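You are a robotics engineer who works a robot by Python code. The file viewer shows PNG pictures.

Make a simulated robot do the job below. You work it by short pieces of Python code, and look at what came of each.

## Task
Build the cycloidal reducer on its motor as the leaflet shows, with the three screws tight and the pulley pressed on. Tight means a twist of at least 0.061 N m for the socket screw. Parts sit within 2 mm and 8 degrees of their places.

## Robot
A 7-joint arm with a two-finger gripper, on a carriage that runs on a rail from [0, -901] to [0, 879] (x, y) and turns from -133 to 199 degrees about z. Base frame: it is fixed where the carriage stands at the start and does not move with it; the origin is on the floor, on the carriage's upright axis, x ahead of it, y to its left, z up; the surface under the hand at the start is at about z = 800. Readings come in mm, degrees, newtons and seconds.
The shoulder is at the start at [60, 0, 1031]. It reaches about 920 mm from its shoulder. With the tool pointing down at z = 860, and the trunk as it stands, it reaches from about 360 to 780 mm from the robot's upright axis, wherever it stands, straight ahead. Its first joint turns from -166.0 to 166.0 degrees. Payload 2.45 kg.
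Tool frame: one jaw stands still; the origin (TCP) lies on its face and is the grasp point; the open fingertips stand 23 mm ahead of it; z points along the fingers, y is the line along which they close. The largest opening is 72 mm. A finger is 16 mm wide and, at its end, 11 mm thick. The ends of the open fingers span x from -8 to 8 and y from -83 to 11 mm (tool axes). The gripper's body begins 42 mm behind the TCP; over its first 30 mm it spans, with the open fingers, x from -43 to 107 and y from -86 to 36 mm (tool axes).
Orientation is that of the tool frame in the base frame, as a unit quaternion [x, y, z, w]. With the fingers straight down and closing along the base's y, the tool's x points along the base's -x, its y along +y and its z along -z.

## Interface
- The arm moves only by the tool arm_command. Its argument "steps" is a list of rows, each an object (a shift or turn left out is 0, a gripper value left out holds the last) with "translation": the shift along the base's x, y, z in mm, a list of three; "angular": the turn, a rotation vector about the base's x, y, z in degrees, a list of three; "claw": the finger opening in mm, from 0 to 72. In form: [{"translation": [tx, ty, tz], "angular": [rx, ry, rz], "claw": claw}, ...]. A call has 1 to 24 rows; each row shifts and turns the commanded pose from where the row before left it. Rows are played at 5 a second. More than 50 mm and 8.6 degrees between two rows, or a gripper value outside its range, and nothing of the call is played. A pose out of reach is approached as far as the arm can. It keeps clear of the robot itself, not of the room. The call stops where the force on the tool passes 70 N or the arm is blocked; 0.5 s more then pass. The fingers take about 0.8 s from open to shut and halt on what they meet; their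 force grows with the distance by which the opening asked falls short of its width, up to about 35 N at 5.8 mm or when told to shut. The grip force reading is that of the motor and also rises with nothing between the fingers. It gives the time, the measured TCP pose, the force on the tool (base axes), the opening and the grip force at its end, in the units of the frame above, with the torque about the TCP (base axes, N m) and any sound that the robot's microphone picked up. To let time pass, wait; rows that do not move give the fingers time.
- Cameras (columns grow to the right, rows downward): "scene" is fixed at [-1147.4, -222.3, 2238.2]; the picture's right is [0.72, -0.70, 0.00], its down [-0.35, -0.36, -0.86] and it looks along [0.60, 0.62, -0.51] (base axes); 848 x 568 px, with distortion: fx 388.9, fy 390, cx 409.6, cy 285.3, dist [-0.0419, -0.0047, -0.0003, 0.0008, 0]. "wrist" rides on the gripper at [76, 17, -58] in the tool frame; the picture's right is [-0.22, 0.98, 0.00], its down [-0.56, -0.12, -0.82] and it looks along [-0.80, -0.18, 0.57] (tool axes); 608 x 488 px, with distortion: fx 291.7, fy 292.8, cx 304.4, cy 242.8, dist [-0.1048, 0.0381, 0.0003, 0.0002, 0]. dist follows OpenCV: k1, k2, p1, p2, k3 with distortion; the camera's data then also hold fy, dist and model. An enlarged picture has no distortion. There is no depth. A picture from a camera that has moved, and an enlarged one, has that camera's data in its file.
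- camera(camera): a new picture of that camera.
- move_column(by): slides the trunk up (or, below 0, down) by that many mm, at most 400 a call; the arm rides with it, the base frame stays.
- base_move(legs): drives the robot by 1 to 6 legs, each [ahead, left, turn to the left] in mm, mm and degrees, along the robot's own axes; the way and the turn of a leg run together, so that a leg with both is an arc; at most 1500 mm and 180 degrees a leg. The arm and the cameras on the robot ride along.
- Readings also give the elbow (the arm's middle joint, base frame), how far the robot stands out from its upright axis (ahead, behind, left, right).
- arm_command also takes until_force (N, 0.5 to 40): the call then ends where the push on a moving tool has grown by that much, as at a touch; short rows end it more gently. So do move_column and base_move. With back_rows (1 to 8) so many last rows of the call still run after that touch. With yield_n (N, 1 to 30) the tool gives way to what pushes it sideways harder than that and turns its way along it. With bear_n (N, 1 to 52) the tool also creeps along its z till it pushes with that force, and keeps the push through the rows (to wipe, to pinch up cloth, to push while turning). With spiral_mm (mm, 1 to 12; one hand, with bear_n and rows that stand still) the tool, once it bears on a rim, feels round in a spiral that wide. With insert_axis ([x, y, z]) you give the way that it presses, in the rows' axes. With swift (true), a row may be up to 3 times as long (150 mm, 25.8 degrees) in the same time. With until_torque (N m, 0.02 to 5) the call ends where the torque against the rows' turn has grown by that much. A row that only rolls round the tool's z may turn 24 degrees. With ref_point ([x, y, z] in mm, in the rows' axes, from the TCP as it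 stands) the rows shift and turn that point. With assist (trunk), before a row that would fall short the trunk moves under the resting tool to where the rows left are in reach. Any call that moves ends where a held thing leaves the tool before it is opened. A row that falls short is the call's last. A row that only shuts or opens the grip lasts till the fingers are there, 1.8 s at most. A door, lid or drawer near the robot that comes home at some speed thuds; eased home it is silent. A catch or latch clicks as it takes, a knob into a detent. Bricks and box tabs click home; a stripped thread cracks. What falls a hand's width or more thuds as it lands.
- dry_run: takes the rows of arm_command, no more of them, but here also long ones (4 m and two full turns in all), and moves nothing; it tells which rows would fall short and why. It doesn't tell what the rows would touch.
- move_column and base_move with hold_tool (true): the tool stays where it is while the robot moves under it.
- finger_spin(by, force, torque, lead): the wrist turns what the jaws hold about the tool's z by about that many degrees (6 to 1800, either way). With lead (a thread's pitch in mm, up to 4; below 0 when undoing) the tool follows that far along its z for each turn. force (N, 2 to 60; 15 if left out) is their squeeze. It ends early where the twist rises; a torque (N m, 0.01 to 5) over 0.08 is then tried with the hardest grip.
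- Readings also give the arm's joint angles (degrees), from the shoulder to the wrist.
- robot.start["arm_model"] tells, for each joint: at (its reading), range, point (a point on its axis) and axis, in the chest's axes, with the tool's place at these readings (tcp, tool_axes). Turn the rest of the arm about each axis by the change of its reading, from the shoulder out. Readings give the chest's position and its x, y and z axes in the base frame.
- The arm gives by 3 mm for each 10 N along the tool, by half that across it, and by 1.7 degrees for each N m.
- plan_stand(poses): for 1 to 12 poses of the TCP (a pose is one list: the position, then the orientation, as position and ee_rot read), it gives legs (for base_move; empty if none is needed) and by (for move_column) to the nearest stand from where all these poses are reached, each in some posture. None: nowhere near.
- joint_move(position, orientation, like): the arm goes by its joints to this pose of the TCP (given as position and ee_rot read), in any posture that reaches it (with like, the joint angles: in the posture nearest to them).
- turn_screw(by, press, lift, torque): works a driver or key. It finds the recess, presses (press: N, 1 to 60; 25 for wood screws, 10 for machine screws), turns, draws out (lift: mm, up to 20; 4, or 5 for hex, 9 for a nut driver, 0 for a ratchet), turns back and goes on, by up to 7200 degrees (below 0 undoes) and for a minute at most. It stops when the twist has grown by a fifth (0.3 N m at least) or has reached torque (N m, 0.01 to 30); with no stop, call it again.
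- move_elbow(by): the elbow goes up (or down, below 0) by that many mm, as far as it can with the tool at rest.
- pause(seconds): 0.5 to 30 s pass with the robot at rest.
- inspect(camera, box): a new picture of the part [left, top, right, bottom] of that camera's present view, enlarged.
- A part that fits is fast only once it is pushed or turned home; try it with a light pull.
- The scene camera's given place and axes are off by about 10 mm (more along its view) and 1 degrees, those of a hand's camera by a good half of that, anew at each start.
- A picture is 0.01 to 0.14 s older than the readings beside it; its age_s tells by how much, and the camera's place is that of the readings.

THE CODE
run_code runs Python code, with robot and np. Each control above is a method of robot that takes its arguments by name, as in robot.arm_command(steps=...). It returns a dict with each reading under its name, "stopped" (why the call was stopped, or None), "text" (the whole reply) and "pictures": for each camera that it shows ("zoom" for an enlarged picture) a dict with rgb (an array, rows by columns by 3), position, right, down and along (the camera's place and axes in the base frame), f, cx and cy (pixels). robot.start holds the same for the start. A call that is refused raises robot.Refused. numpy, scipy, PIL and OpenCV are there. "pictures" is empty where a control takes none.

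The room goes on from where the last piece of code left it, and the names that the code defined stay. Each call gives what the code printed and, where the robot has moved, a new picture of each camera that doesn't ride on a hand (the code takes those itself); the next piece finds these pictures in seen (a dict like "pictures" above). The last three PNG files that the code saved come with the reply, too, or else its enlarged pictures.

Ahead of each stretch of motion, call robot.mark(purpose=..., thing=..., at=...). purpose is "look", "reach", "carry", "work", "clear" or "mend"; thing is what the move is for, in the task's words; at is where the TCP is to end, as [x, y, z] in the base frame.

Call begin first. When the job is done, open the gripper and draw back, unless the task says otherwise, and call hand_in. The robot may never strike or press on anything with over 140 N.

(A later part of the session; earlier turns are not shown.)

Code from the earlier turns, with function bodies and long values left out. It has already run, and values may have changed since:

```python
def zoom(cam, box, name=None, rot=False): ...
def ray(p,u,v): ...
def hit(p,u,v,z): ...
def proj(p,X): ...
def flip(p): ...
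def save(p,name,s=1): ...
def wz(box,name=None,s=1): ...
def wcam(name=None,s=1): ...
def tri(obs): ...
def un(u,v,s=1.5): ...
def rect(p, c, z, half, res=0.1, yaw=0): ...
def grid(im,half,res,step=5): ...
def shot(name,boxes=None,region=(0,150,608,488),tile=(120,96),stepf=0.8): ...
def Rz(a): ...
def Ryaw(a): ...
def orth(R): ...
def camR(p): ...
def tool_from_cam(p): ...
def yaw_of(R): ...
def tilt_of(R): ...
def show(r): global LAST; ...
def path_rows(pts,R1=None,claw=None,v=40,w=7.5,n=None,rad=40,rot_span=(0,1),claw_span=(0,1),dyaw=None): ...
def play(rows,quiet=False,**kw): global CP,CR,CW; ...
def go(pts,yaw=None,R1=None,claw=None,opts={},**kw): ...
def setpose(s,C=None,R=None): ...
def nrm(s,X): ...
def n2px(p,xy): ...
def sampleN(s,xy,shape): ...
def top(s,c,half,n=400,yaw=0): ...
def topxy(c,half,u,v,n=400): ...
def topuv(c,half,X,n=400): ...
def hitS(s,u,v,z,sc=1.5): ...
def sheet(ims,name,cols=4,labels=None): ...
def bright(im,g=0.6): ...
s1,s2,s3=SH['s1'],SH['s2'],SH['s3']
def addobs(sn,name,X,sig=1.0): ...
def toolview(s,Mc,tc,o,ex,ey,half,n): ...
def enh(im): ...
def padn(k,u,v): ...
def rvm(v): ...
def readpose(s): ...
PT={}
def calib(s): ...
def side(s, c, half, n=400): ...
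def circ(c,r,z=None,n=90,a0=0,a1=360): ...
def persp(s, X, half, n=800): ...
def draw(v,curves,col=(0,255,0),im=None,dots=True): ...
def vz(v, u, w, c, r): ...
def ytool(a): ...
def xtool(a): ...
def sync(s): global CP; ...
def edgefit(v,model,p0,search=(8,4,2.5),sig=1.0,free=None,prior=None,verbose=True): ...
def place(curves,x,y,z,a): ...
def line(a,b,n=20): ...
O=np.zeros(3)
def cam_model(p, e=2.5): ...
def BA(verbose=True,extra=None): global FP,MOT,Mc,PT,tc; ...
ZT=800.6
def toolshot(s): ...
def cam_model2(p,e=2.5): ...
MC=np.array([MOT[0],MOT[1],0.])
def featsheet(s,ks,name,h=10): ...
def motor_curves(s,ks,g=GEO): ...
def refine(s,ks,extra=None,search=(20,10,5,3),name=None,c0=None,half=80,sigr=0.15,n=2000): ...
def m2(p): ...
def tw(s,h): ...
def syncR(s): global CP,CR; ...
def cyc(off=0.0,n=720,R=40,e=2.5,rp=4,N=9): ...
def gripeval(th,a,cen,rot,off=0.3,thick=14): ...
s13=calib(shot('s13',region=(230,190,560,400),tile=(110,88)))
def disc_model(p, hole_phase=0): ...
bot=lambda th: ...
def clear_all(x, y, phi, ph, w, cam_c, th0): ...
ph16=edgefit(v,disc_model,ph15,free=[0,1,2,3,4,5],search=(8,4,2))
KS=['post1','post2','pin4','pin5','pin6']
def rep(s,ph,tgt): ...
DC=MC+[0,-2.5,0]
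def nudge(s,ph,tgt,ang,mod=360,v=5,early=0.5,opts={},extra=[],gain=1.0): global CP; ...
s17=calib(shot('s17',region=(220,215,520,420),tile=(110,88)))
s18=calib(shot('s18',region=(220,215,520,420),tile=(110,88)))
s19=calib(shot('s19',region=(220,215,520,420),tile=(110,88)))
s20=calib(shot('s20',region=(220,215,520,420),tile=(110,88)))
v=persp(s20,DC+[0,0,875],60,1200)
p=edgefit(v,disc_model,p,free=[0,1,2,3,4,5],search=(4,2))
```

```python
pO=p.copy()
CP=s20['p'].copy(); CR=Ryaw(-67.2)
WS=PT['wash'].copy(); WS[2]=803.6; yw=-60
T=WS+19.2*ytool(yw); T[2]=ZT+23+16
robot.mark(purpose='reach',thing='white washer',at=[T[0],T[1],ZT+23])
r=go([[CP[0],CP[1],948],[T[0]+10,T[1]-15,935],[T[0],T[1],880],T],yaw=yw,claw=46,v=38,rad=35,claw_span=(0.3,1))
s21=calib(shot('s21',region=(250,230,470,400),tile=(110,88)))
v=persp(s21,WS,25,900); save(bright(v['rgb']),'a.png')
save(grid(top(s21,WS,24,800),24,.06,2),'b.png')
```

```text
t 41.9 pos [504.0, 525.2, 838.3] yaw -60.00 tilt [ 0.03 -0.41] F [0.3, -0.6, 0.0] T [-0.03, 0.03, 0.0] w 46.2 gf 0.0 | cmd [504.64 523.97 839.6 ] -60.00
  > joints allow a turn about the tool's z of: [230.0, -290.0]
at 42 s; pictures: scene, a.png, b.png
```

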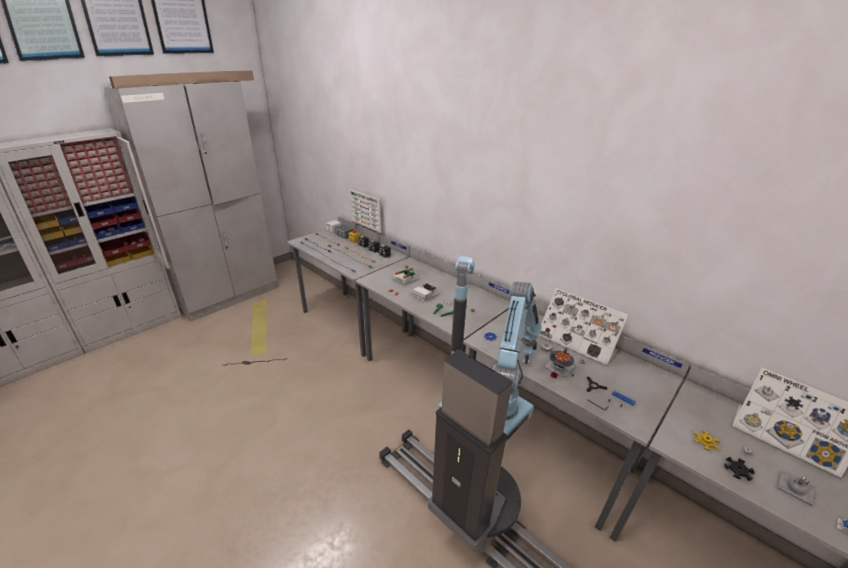

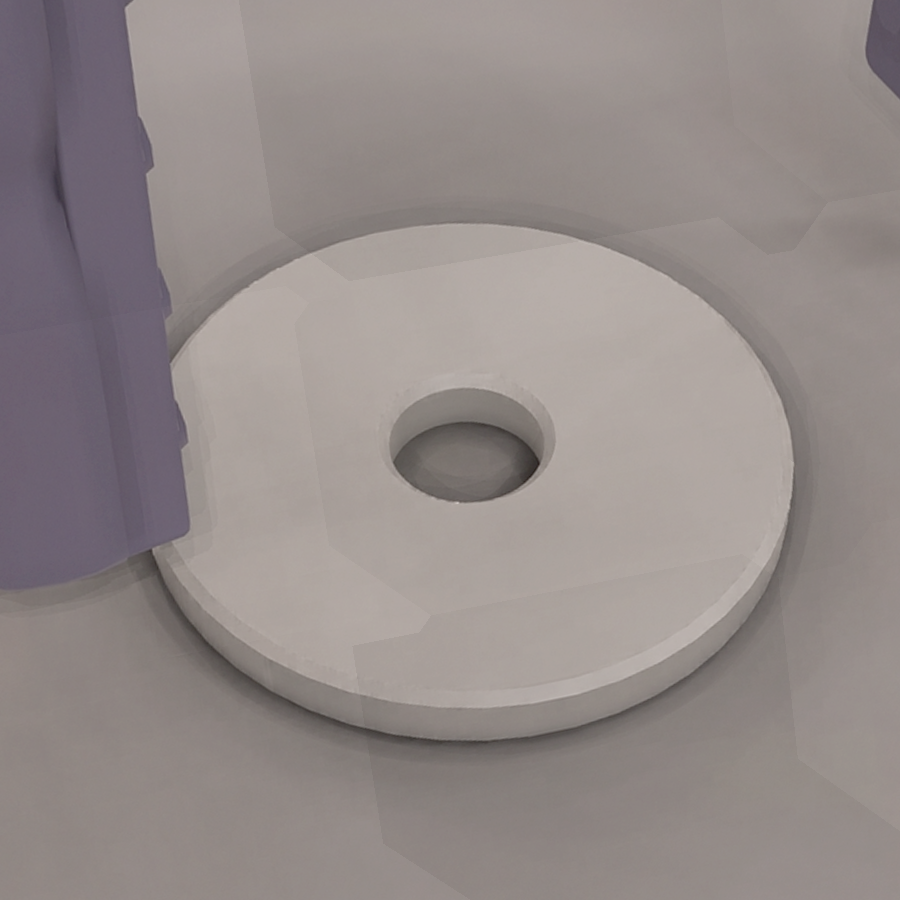

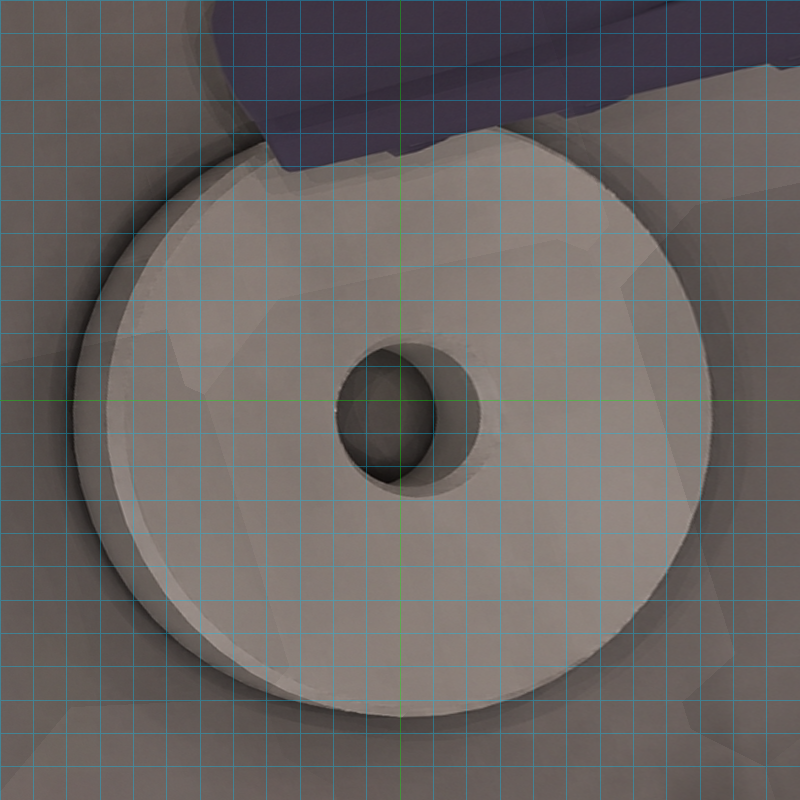

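```python
def az_of(s,c): return np.degrees(np.arctan2(*(s['C']-np.array(c))[1::-1]))
def wash_model(az):
    def m(p):
        x,y,z,a,tx,ty,ro,rh,th=p[:9]
        cs=[circ([0,0,-.6],ro,n=120),circ([0,0,-.6],rh,n=50),circ([0,0,-th+.6],ro,n=50,a0=az-60,a1=az+60),circ([0,0,-th+.6],rh,n=20,a0=az+130,a1=az+230)]
        R=rvm([tx,ty,0]); return [c@R.T+np.array([x,y,z]) for c in cs]
    return m
m=wash_model(az_of(s21,WS))
p=edgefit(v,m,[WS[0]-.9,WS[1]-1,804.2,0,0,0,18,4.3,3.6],free=[0,1,6,7,8],search=(15,8,4,2))
for it in range(2):
    p[2]=ZT+p[8]; p=edgefit(v,m,p,free=[0,1,6,7,8],search=(8,4,2))
save(draw(v,m(p),im=bright(v['rgb'])),'a.png'); pW=p.copy()
print('in tool',s21['Rt'].T@(p[:3]-s21['p']),s21['p'])
```

```text
fit [487.11 513.86 804.2    0.     0.     0.    18.12   4.32   4.01] mad px 0.24 n 226 / 240
fit [487.09 514.24 804.61   0.     0.     0.    18.04   4.3    4.  ] mad px 0.25 n 226 / 240
fit [487.1  514.23 804.6    0.     0.     0.    18.04   4.3    4.  ] mad px 0.24 n 226 / 240
in tool [ -0.97 -18.17  33.79] [502.35 524.39 838.31]
at 42 s; pictures: a.png
```

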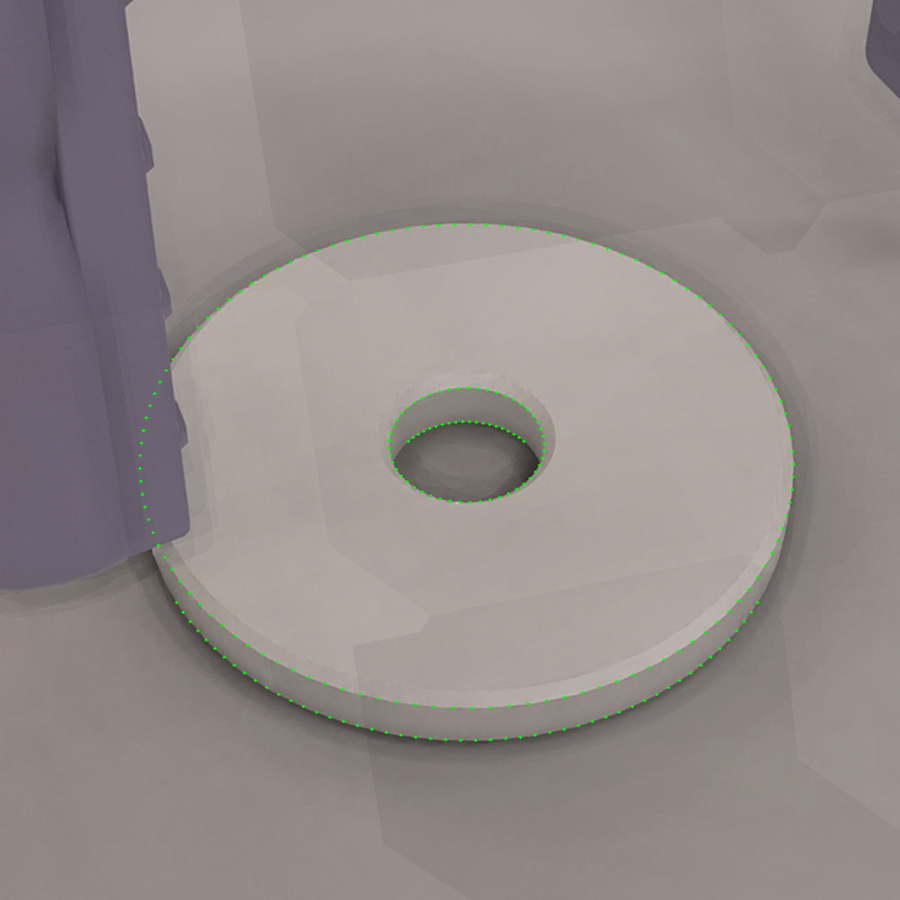

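```python
def down_touch(s,c,gap_y,yw,back=0.3,x=0.0):
    global CP
    CP=s['p'].copy(); T=np.array(c,float)+ytool(yw)*gap_y-xtool(yw)*x
    rows=path_rows([[T[0],T[1],CP[2]-5],[T[0],T[1],ZT+23+2.0]],v=6,rad=3)+[{'translation':[0,0,-0.7]}]*8+[{'translation':[0,0,back]}]
    return play(rows,until_force=3,back_rows=1)
r=down_touch(s21,pW[:3],19.4,-60)
s22=calib(shot('s22',region=(280,250,420,360),tile=(110,88)))
q=toolshot(s22); v=persp(q,[0,-19,-19.5],25,900); mW=wash_model(az_of(q,[0,-18,-19]))
ph=edgefit(v,mW,[0,-19.4,-19.5,0,0,0,18,4.3,4],free=[0,1,2],search=(35,20,8,4,2)); save(draw(v,mW(ph),im=bright(v['rgb'])),'a.png')
```

```text
t 45.3 pos [506.1, 523.3, 825.3] yaw -60.00 tilt [ 0.03 -0.41] F [1.4, -0.1, 0.6] T [0.01, 0.01, -0.06] w 46.2 gf 0.0 | cmd [503.9  523.93 820.3 ] -60.00
  > joints allow a turn about the tool's z of: [230.0, -290.0]
  > a touch in row 11; it went on from row 13
fit [ -1.17 -19.44 -20.4    0.     0.     0.    18.     4.3    4.  ] mad px 0.27 n 232 / 240
at 45 s; pictures: scene, a.png
```

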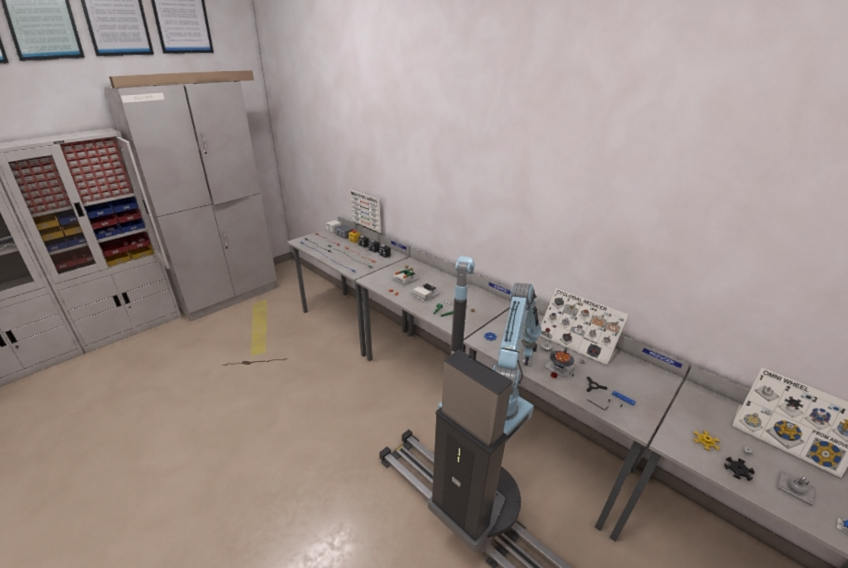

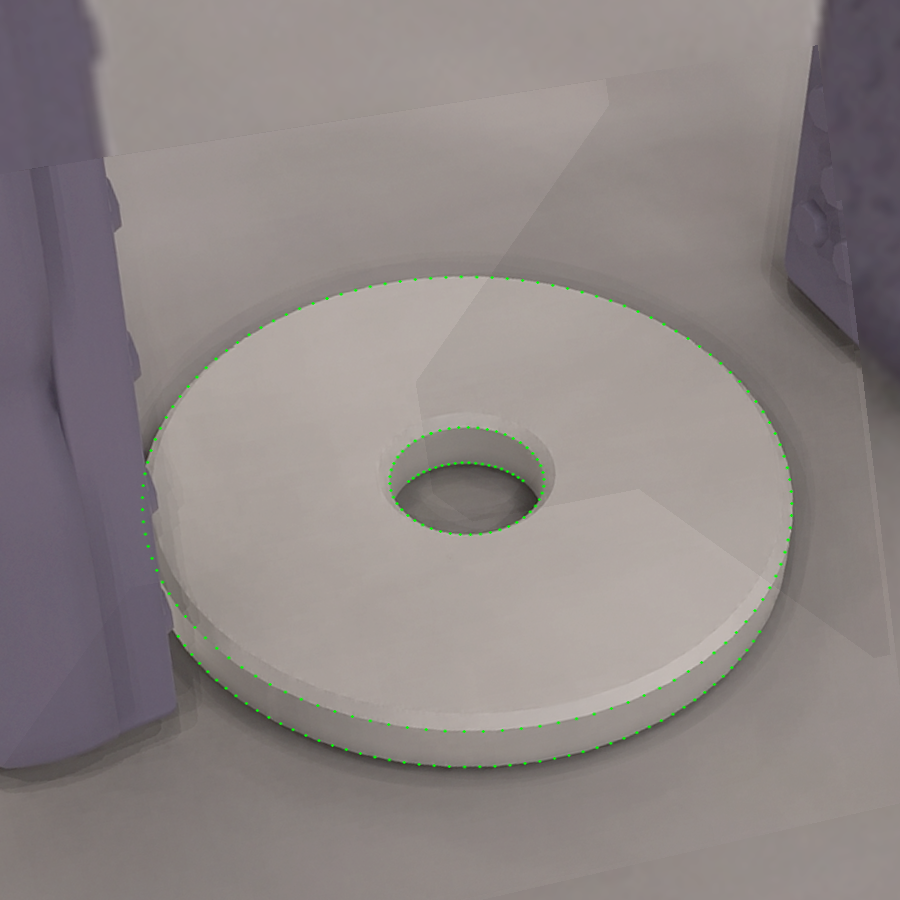

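```python
CP=s22['p'].copy()
r=play([{'translation':(xtool(-60)*0.6+[0,0,-0.7]).tolist()},{'translation':[0,0,-0.6]}])
s23=calib(shot('s23',region=(280,250,420,360),tile=(110,88)))
q=toolshot(s23); v=persp(q,[0,-19,-19.5],25,900)
ph=edgefit(v,mW,[-.6,-19.4,-19.3,0,0,0,18,4.3,4],free=[0,1,2],search=(35,20,8,4,2))
if ph[2]>-19.7:
    robot.mark(purpose='carry',thing='white washer',at=[593,368,898])
    r=play([{'claw':0},{'translation':[0,0,2]},{'translation':[0,0,4]},{'translation':[0,0,4]}])
    s24=calib(shot('s24',region=(280,250,420,360),tile=(110,88)))
    q=toolshot(s24); v=persp(q,[0,-18,-19.5],25,900)
    ph=edgefit(v,mW,[ph[0],-17.5,ph[2],0,0,0,18,4.3,4],free=[0,1,2],search=(35,20,8,4,2)); ph=edgefit(v,mW,ph,free=[0,1,2,4,5],search=(8,4,2))
save(draw(v,mW(ph),im=bright(v['rgb'])),'a.png')
```

```text
t 46.0 pos [505.8, 524.7, 823.6] yaw -60.00 tilt [ 0.03 -0.41] F [0.4, 0.5, 0.9] T [0.01, 0.02, 0.02] w 46.2 gf 0.1 | cmd [504.87 523.52 823.86] -60.00
  > joints allow a turn about the tool's z of: [230.0, -290.0]
fit [  0.16 -19.45 -19.36   0.     0.     0.    18.     4.3    4.  ] mad px 0.48 n 229 / 240
t 47.6 pos [506.7, 525.2, 831.5] yaw -60.00 tilt [ 0.18 -0.37] F [-0.8, -0.9, -0.9] T [0.04, -0.01, 0.02] w 35.0 gf 33.9 | cmd [504.87 523.52 833.86] -60.00
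  > joints allow a turn about the tool's z of: [230.0, -290.0]
fit [  0.08 -17.42 -19.17   0.     0.     0.    18.     4.3    4.  ] mad px 0.27 n 214 / 240
fit [ -0.06 -17.33 -19.     0.     0.07   0.2   18.     4.3    4.  ] mad px 0.25 n 211 / 240
at 48 s; pictures: scene, a.png
```

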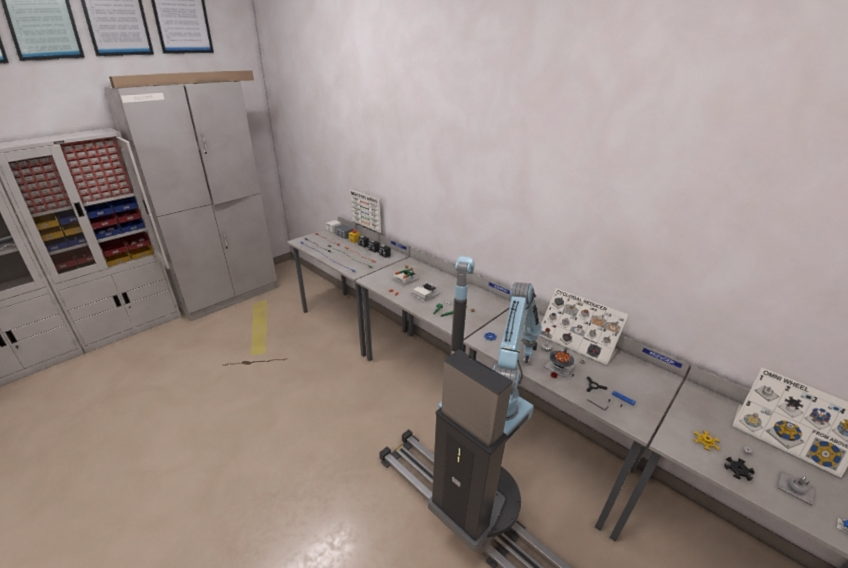

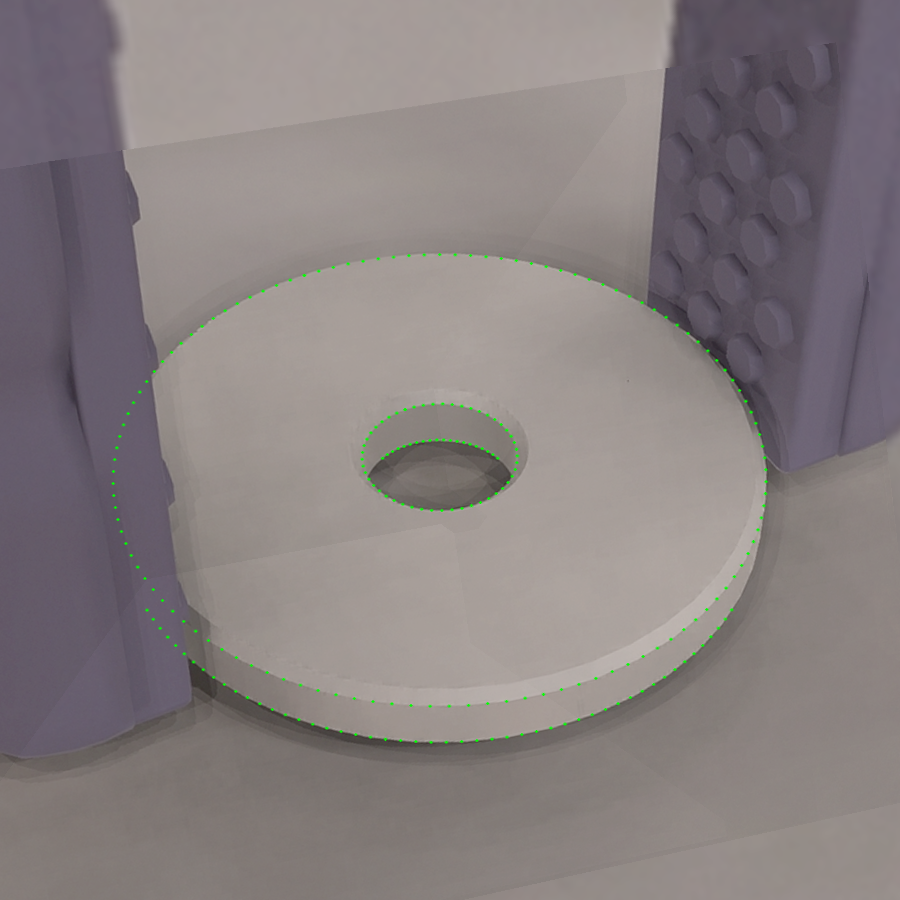

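```python
phW=np.array([0.15,-17.46,-19.25,0,0,0,18,4.3,4]); yw=-60
CP=s24['p'].copy()
T=MC+[0,0,896+4]-Rz(yw)@phW[:3]; print(T)
r=go([[CP[0],CP[1],880],[530,480,938],[T[0],T[1],938],T],yaw=yw,rad=40,v=30)
MREG=(190,215,520,440)
s25=calib(shot('s25',region=MREG,tile=(110,88)))
KS=['post0','post1','post2','pin4','pin5','pin6','pin7']
v=refine(s25,KS,name='a.png')
q=toolshot(s25); v=persp(q,[0,-18,-19.5],25,900); ph=edgefit(v,mW,phW,free=[0,1,2],search=(8,4,2))
d,a=rep(s25,phW,MC)
```

```text
[592.72 367.68 919.25]
t 50.1 pos [590.8, 365.9, 920.5] yaw -60.00 tilt [ 0.03 -0.41] F [0.0, -0.7, -0.7] T [-0.02, 0.01, -0.01] w 35.0 gf 33.9 | cmd [592.71 367.68 919.25] -60.00
  > joints allow a turn about the tool's z of: [240.0, -250.0]
fit [-1.75 -0.53 -0.02 -0.08  0.02 -0.  ] mad px 0.37 n 573 / 730
tool [591.53 366.46 919.96] yaw -60.09 tilt [ 0.02 -0.34] vs reading [1.74 0.49 0.03]
fit [  0.03 -17.39 -19.1    0.     0.     0.    18.     4.3    4.  ] mad px 0.28 n 208 / 240
off [ -1.19  -1.31 900.76] angle -60.09 part tilt [-0.02  0.34]
at 50 s; pictures: scene, a.png
```

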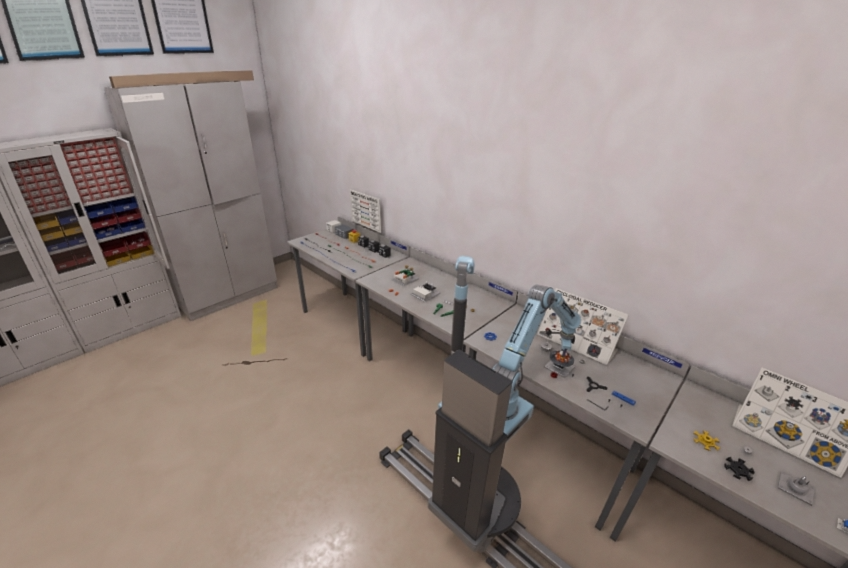

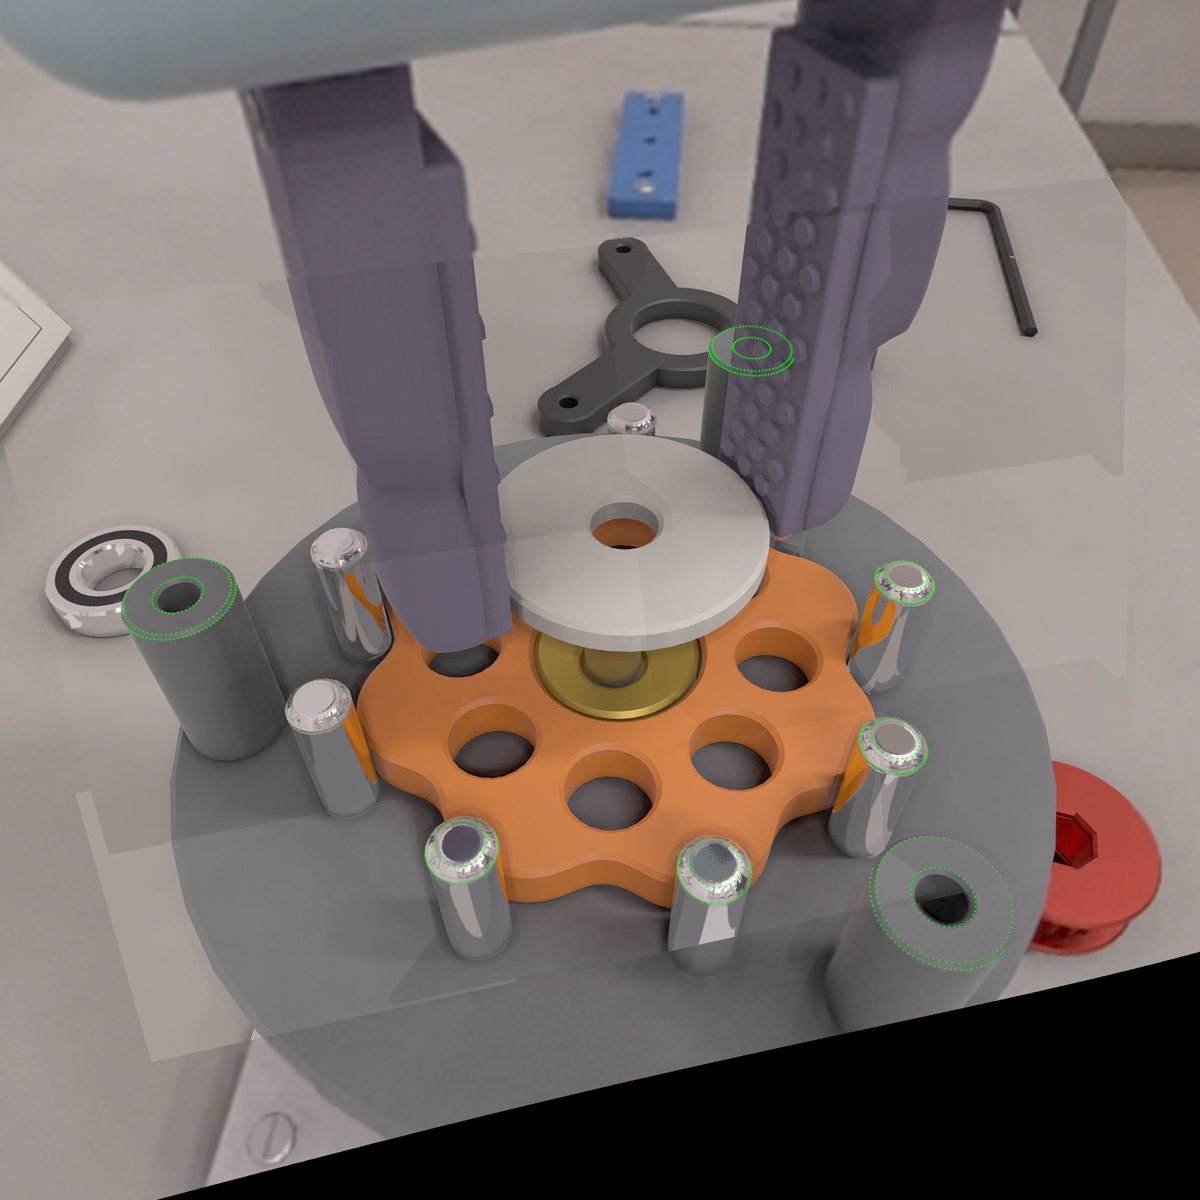

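```python
KS=['post1','post2','pin2','pin3','pin4','pin5','pin6','pin7']
r=nudge(s25,phW,MC+[0,0,888+4],None,v=3.5,early=.45,gain=0.8,opts=dict(until_force=3))
s26=calib(shot('s26',region=(190,235,500,470),tile=(110,88))); v=refine(s26,KS,name='a.png'); d,a=rep(s26,phW,MC)
```

```text
off [-1.19 -1.31  8.76] angle -60.09 part tilt [-0.02  0.34]
t 51.3 pos [592.8, 369.5, 911.1] yaw -60.00 tilt [ 0.18 -0.37] F [-0.1, -0.1, -0.5] T [-0.02, -0.02, 0.0] w 35.0 gf 33.7 | cmd [592.49 367.5  911.2 ] -60.00
  > joints allow a turn about the tool's z of: [240.0, -250.0]
fit [-0.34  0.64 -0.18  0.01 -0.05  0.03] mad px 0.27 n 621 / 720
tool [592.05 368.88 911.54] yaw -60.11 tilt [ 0.07 -0.36] vs reading [ 0.36 -0.64  0.16]
off [ -0.66   1.11 892.33] angle -60.11 part tilt [-0.07  0.36]
at 51 s; pictures: scene, a.png
```

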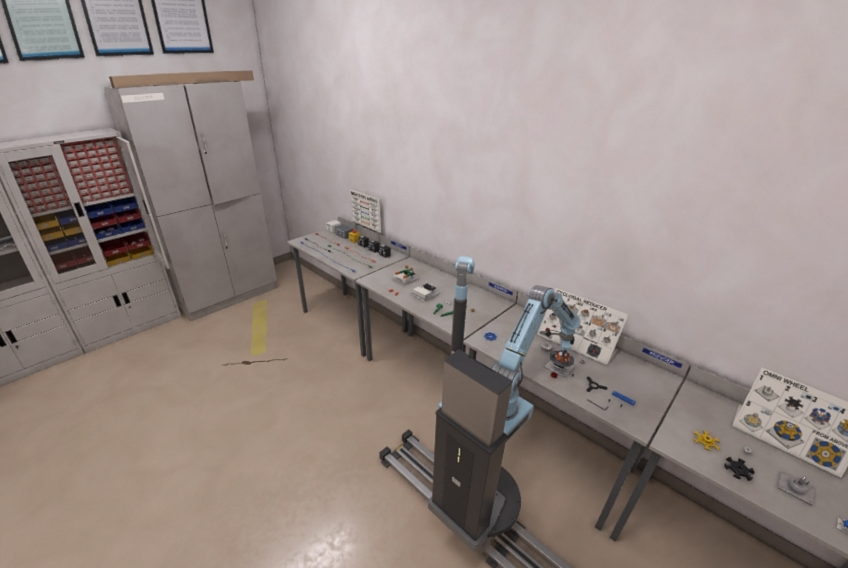

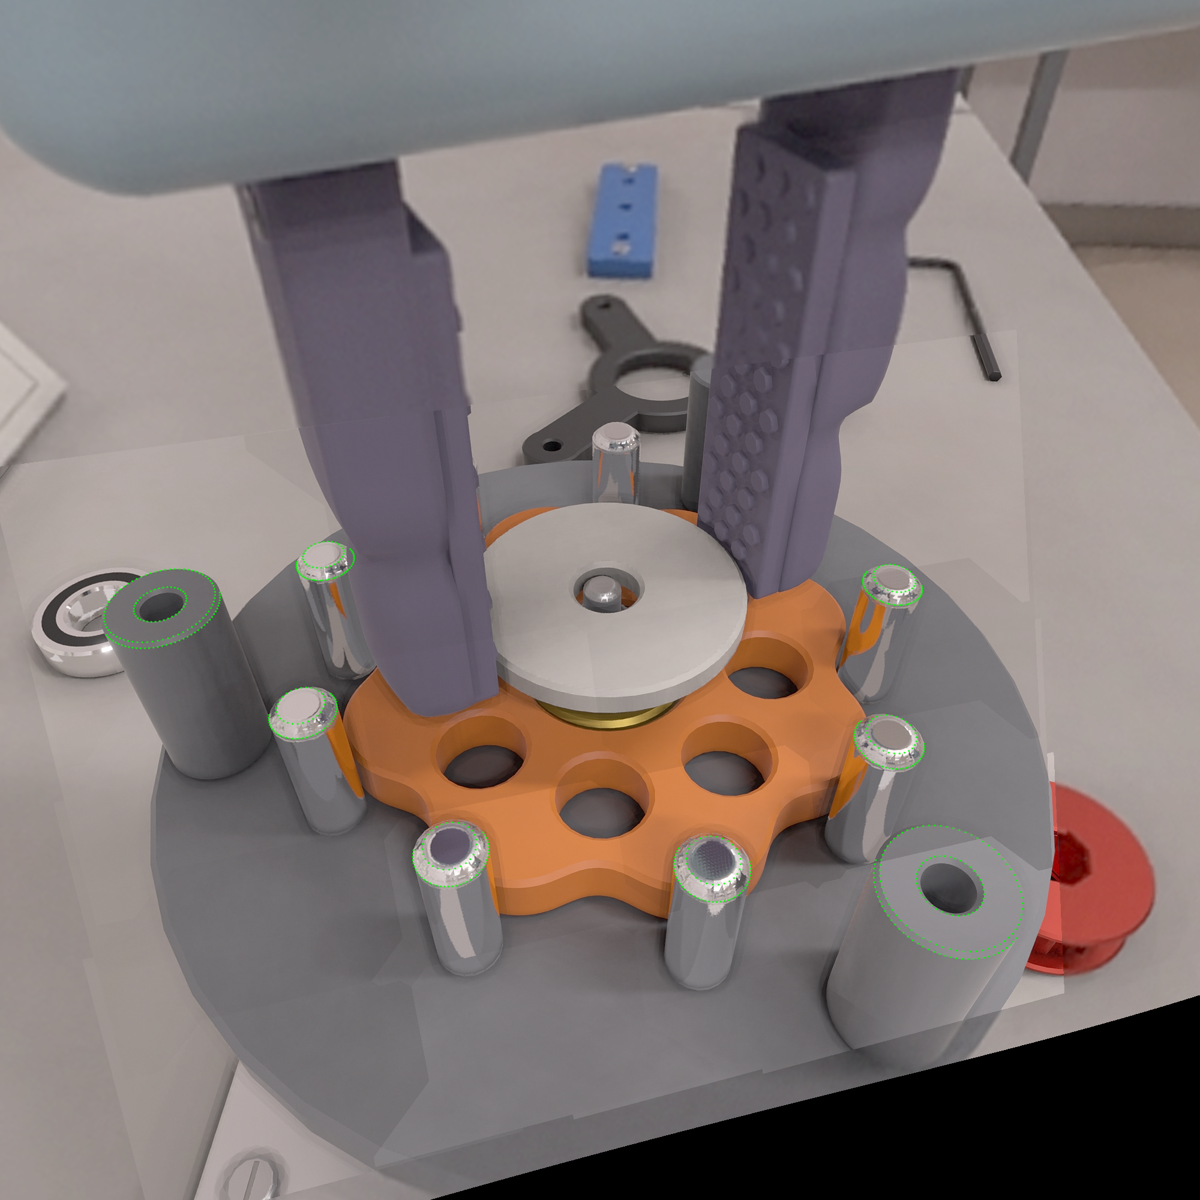

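```python
CP=s26['p'].copy()
rows=[{'translation':[0.5,-0.8,-0.5]}]+[{'translation':[0,0,-1.2]}]*3+[{'translation':[0,0,-2.8]}]*3+[{'translation':[0,0,-0.8]}]*5
r=play(rows,until_force=6)
s27=calib(shot('s27',region=(190,205,500,440),tile=(110,88))); v=refine(s27,['post1','post2','pin3','pin4','pin5','pin6','pin7'],name='a.png')
q=toolshot(s27); v=persp(q,[0,-18,-19.5],25,900); ph=edgefit(v,mW,phW,free=[0,1,2],search=(8,4,2)); d,a=rep(s27,phW,MC)
```

```text
t 54.4 pos [593.1, 368.6, 897.6] yaw -60.26 tilt [-0.02 -0.26] F [-2.1, 0.7, 0.8] T [0.06, 0.05, -0.06] w 35.0 gf 34.6 | cmd [593.1 368.6 897.6] -60.00
STOPPED: stopped in row 12: the force on the tool changed by as much as was asked; the commanded pose now lies on the row's line, as far along as the tool got
  > joints allow a turn about the tool's z of: [240.0, -250.0]
  > stopped in row 12: the force on the tool changed by as much as was asked; the commanded pose now lies on the row's line, as far along as the tool got
fit [-0.87  0.55 -0.33  0.03  0.01 -0.05] mad px 0.28 n 564 / 650
tool [593.09 367.17 897.46] yaw -60.18 tilt [-0.07 -0.28] vs reading [ 0.87 -0.54  0.32]
fit [  0.   -17.39 -19.07   0.     0.     0.    18.     4.3    4.  ] mad px 0.33 n 172 / 240
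off [  0.32  -0.55 878.27] angle -60.18 part tilt [0.07 0.28]
at 54 s; pictures: scene, a.png
```

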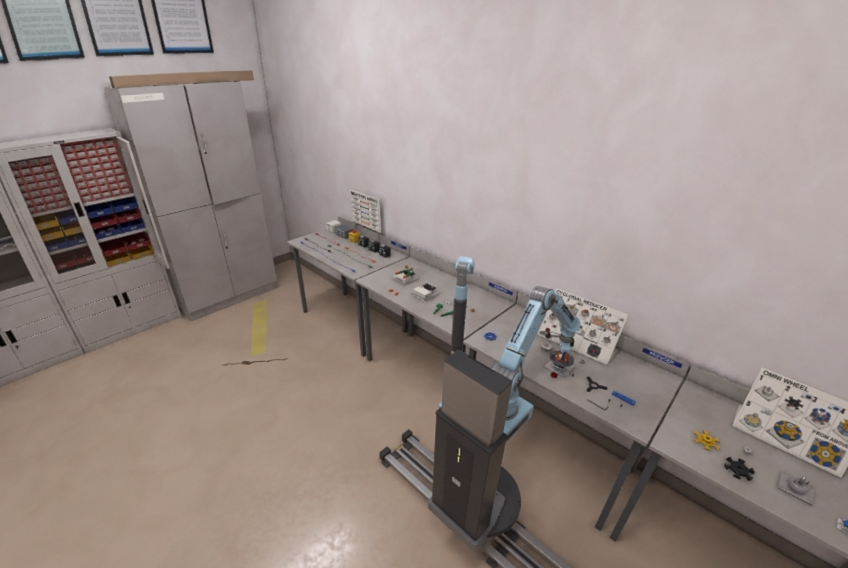

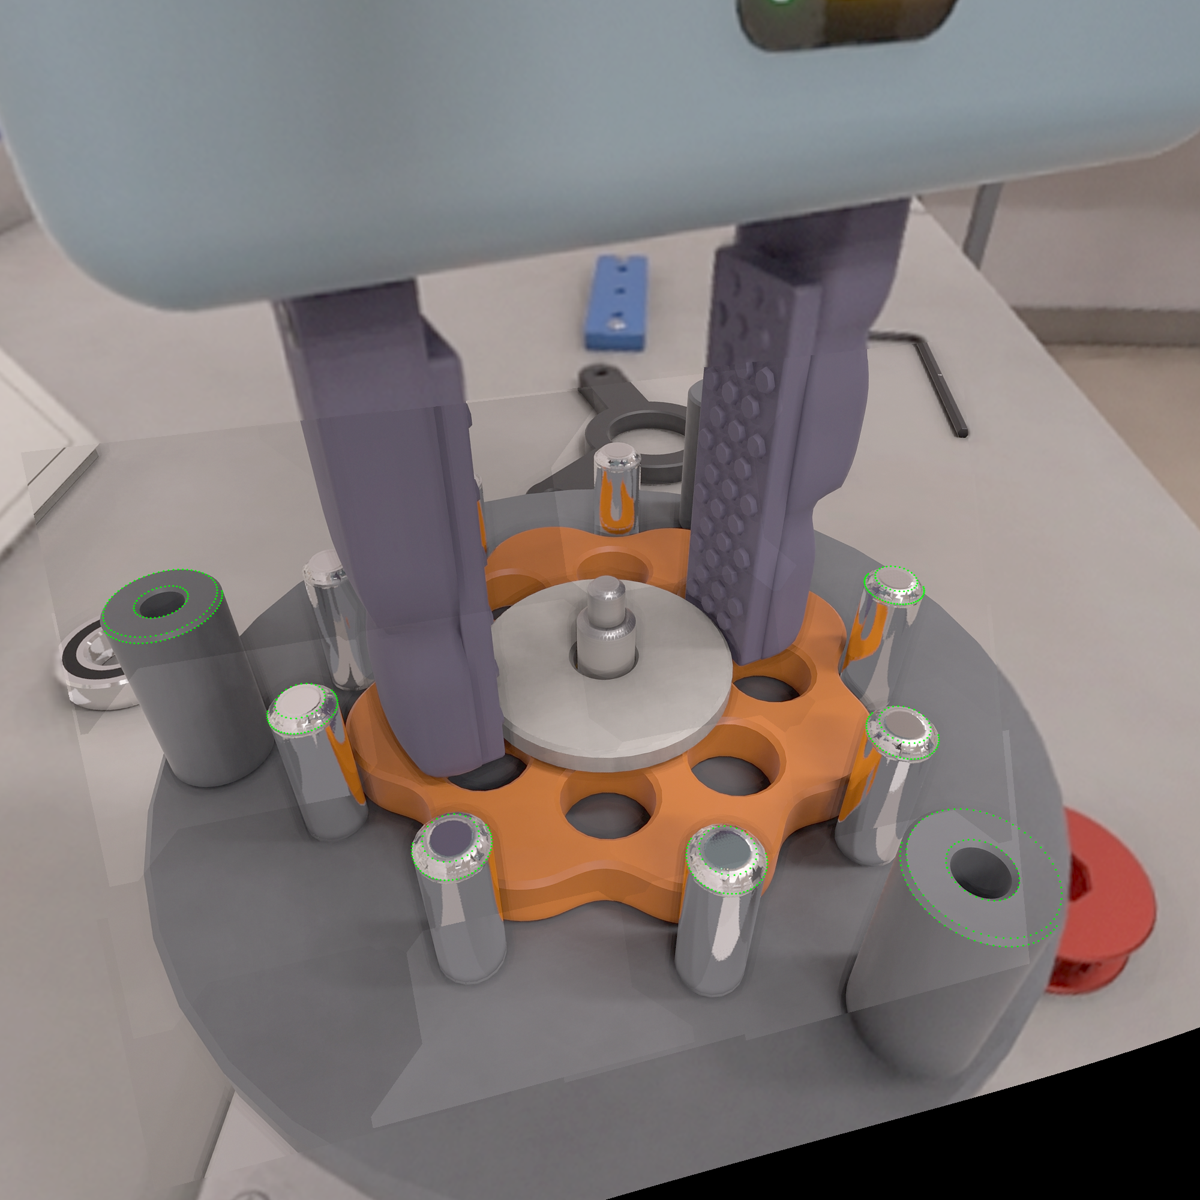

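```python
print('leaflet corner',hitS(s13,220,269,801),hitS(s2,277,316,801),hitS(s2,641,364,801))
CP=s27['p'].copy(); CR=Ryaw(-60)
robot.mark(purpose='clear',thing='white washer',at=[594,368,935])
r=play([{'claw':39.5},{'translation':(ytool(-60)*1.0+[0,0,0.8]).tolist()}]+[{'translation':[0,0,z]} for z in (5,11,17)])
GR=PT['grey']+np.array([2.4,.65,0]); GR[2]=808.6; yw=-75
T=GR+13.2*ytool(yw); T[2]=ZT+23+20
robot.mark(purpose='reach',thing='grey cam',at=[T[0],T[1],ZT+24])
r=go([[CP[0],CP[1],950],[660,560,945],[T[0],T[1],900],T],yaw=yw,claw=33,v=42,rad=50,claw_span=(0.2,1))
s28=calib(shot('s28',region=(270,250,430,380),tile=(100,80))); save(s28['full'],'b.png',1.5)
save(grid(bright(top(s28,GR,18,800)),18,.045,2),'a.png')
```

```text
leaflet corner [759.83 594.71 801.  ] [757.51 596.19 801.  ] [779.24 175.43 801.  ]
t 55.9 pos [595.4, 368.2, 931.5] yaw -59.75 tilt [-0.13 -0.45] F [0.0, 0.2, 0.7] T [0.03, -0.02, 0.01] w 39.6 gf 0.2 | cmd [593.95 367.67 931.26] -60.00
  > joints allow a turn about the tool's z of: [240.0, -250.0]
t 58.7 pos [717.1, 653.2, 841.1] yaw -74.89 tilt [-0.05 -0.25] F [0.4, 0.8, 0.5] T [-0.01, -0.01, -0.01] w 32.8 gf 0.0 | cmd [716.53 653.29 843.6 ] -75.00
  > joints allow a turn about the tool's z of: [130.0, -260.0]
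at 59 s; pictures: scene, b.png, a.png
```

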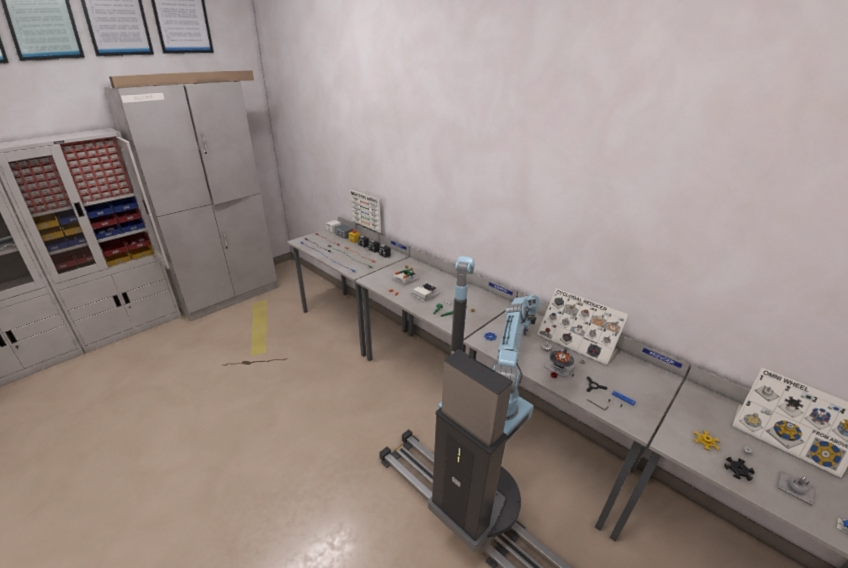

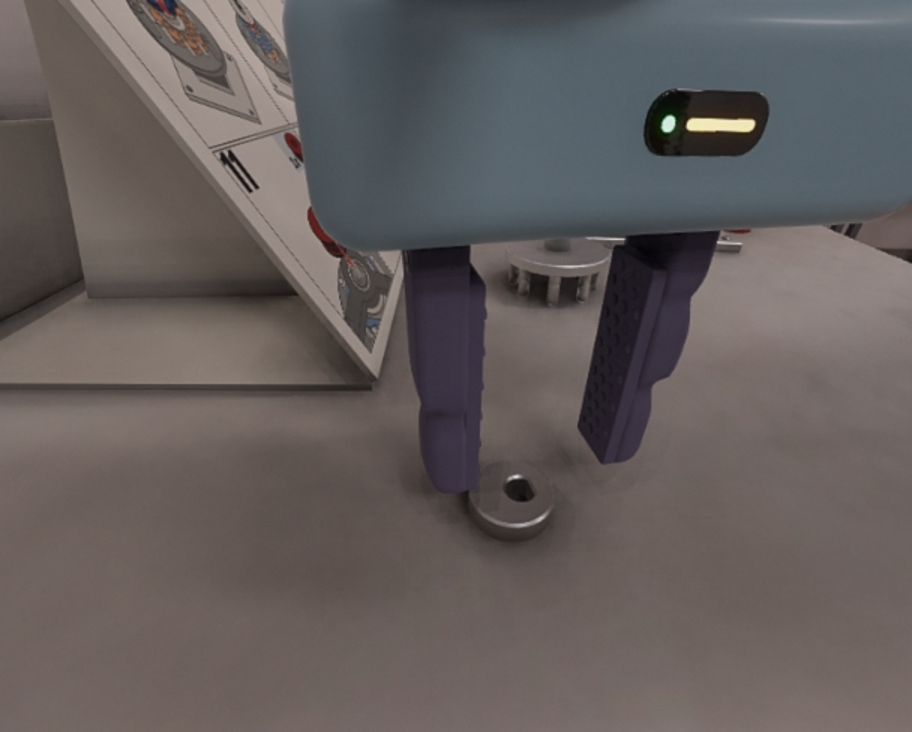

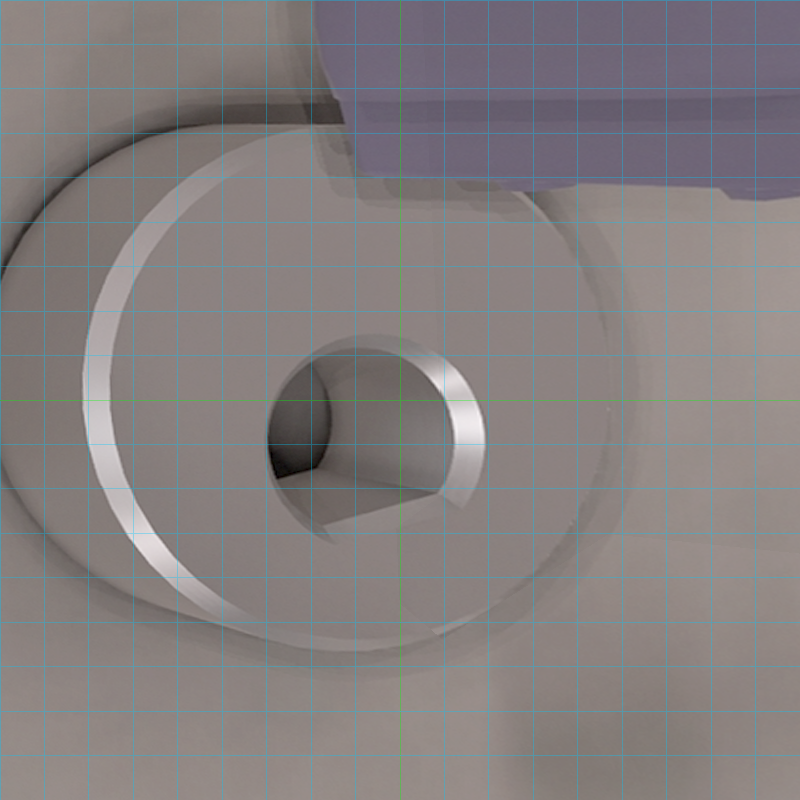

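```python
def gcam_model(az):
    def m(p):
        x,y,z,a,tx,ty=p[:6]; e=-2.5
        cs=[circ([e,0,0],11.27,n=100),circ([e,0,-.6],11.87,n=50,a0=az-a-80,a1=az-a+80),circ(O,4.95,n=50,a0=45,a1=315),line([3.24,-2.2,-.7],[3.24,2.2,-.7],24)]
        R=rvm([tx,ty,0])@Rz(a); return [c@R.T+np.array([x,y,z]) for c in cs]
    return m
m=gcam_model(az_of(s28,GR)); v=persp(s28,GR,16)
p=edgefit(v,m,[GR[0]-2,GR[1]+1.1,808.6,196.5,0,0],free=[0,1,3],search=(12,6,3)); p=edgefit(v,m,p,free=[0,1,2,3],search=(4,2))
save(draw(v,m(p),im=bright(v['rgb'])),'a.png')
c=p[:3]+Rz(p[3])@[-2.5,0,0]; it=s28['Rt'].T@(c-s28['p']); print('in tool',it,s28['p'])
CP=s28['p'].copy(); T=c+ytool(-75)*13.0; T[2]=c[2]+15.9
r=go([[T[0],T[1],CP[2]-5],T],v=7,rad=3,opts=dict(until_force=4))
s29=calib(shot('s29',region=(280,250,400,350),tile=(100,80)))
q=toolshot(s29); mG=gcam_model(az_of(q,[0,-12,-16])); v=persp(q,[0,-13,-16],16)
ph=edgefit(v,mG,[0,-15.5,-15.9,p[3]+75,0,0],free=[0,1,3],search=(35,20,8,4));ph=edgefit(v,mG,ph,free=[0,1,2,3],search=(8,4,2))
save(draw(v,mG(ph),im=bright(v['rgb'])),'b.png')
```

```text
fit [701.85 651.01 808.6  195.27   0.     0.  ] mad px 0.46 n 175 / 224
fit [701.82 650.92 808.49 195.35   0.     0.  ] mad px 0.28 n 157 / 224
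in tool [  2.06 -10.9   32.74] [715.39 652.56 841.2 ]
t 59.9 pos [719.3, 657.2, 826.2] yaw -74.89 tilt [-0.05 -0.25] F [-1.3, -0.5, 0.4] T [-0.01, 0.01, -0.02] w 32.8 gf 0.0 | cmd [716.79 654.95 824.39] -75.00
  > joints allow a turn about the tool's z of: [120.0, -260.0]
fit [ -0.7  -16.37 -15.9  272.37   0.     0.  ] mad px 1.03 n 206 / 224
fit [  0.01 -16.74 -16.65 270.79   0.     0.  ] mad px 0.30 n 166 / 224
at 60 s; pictures: scene, a.png, b.png
```

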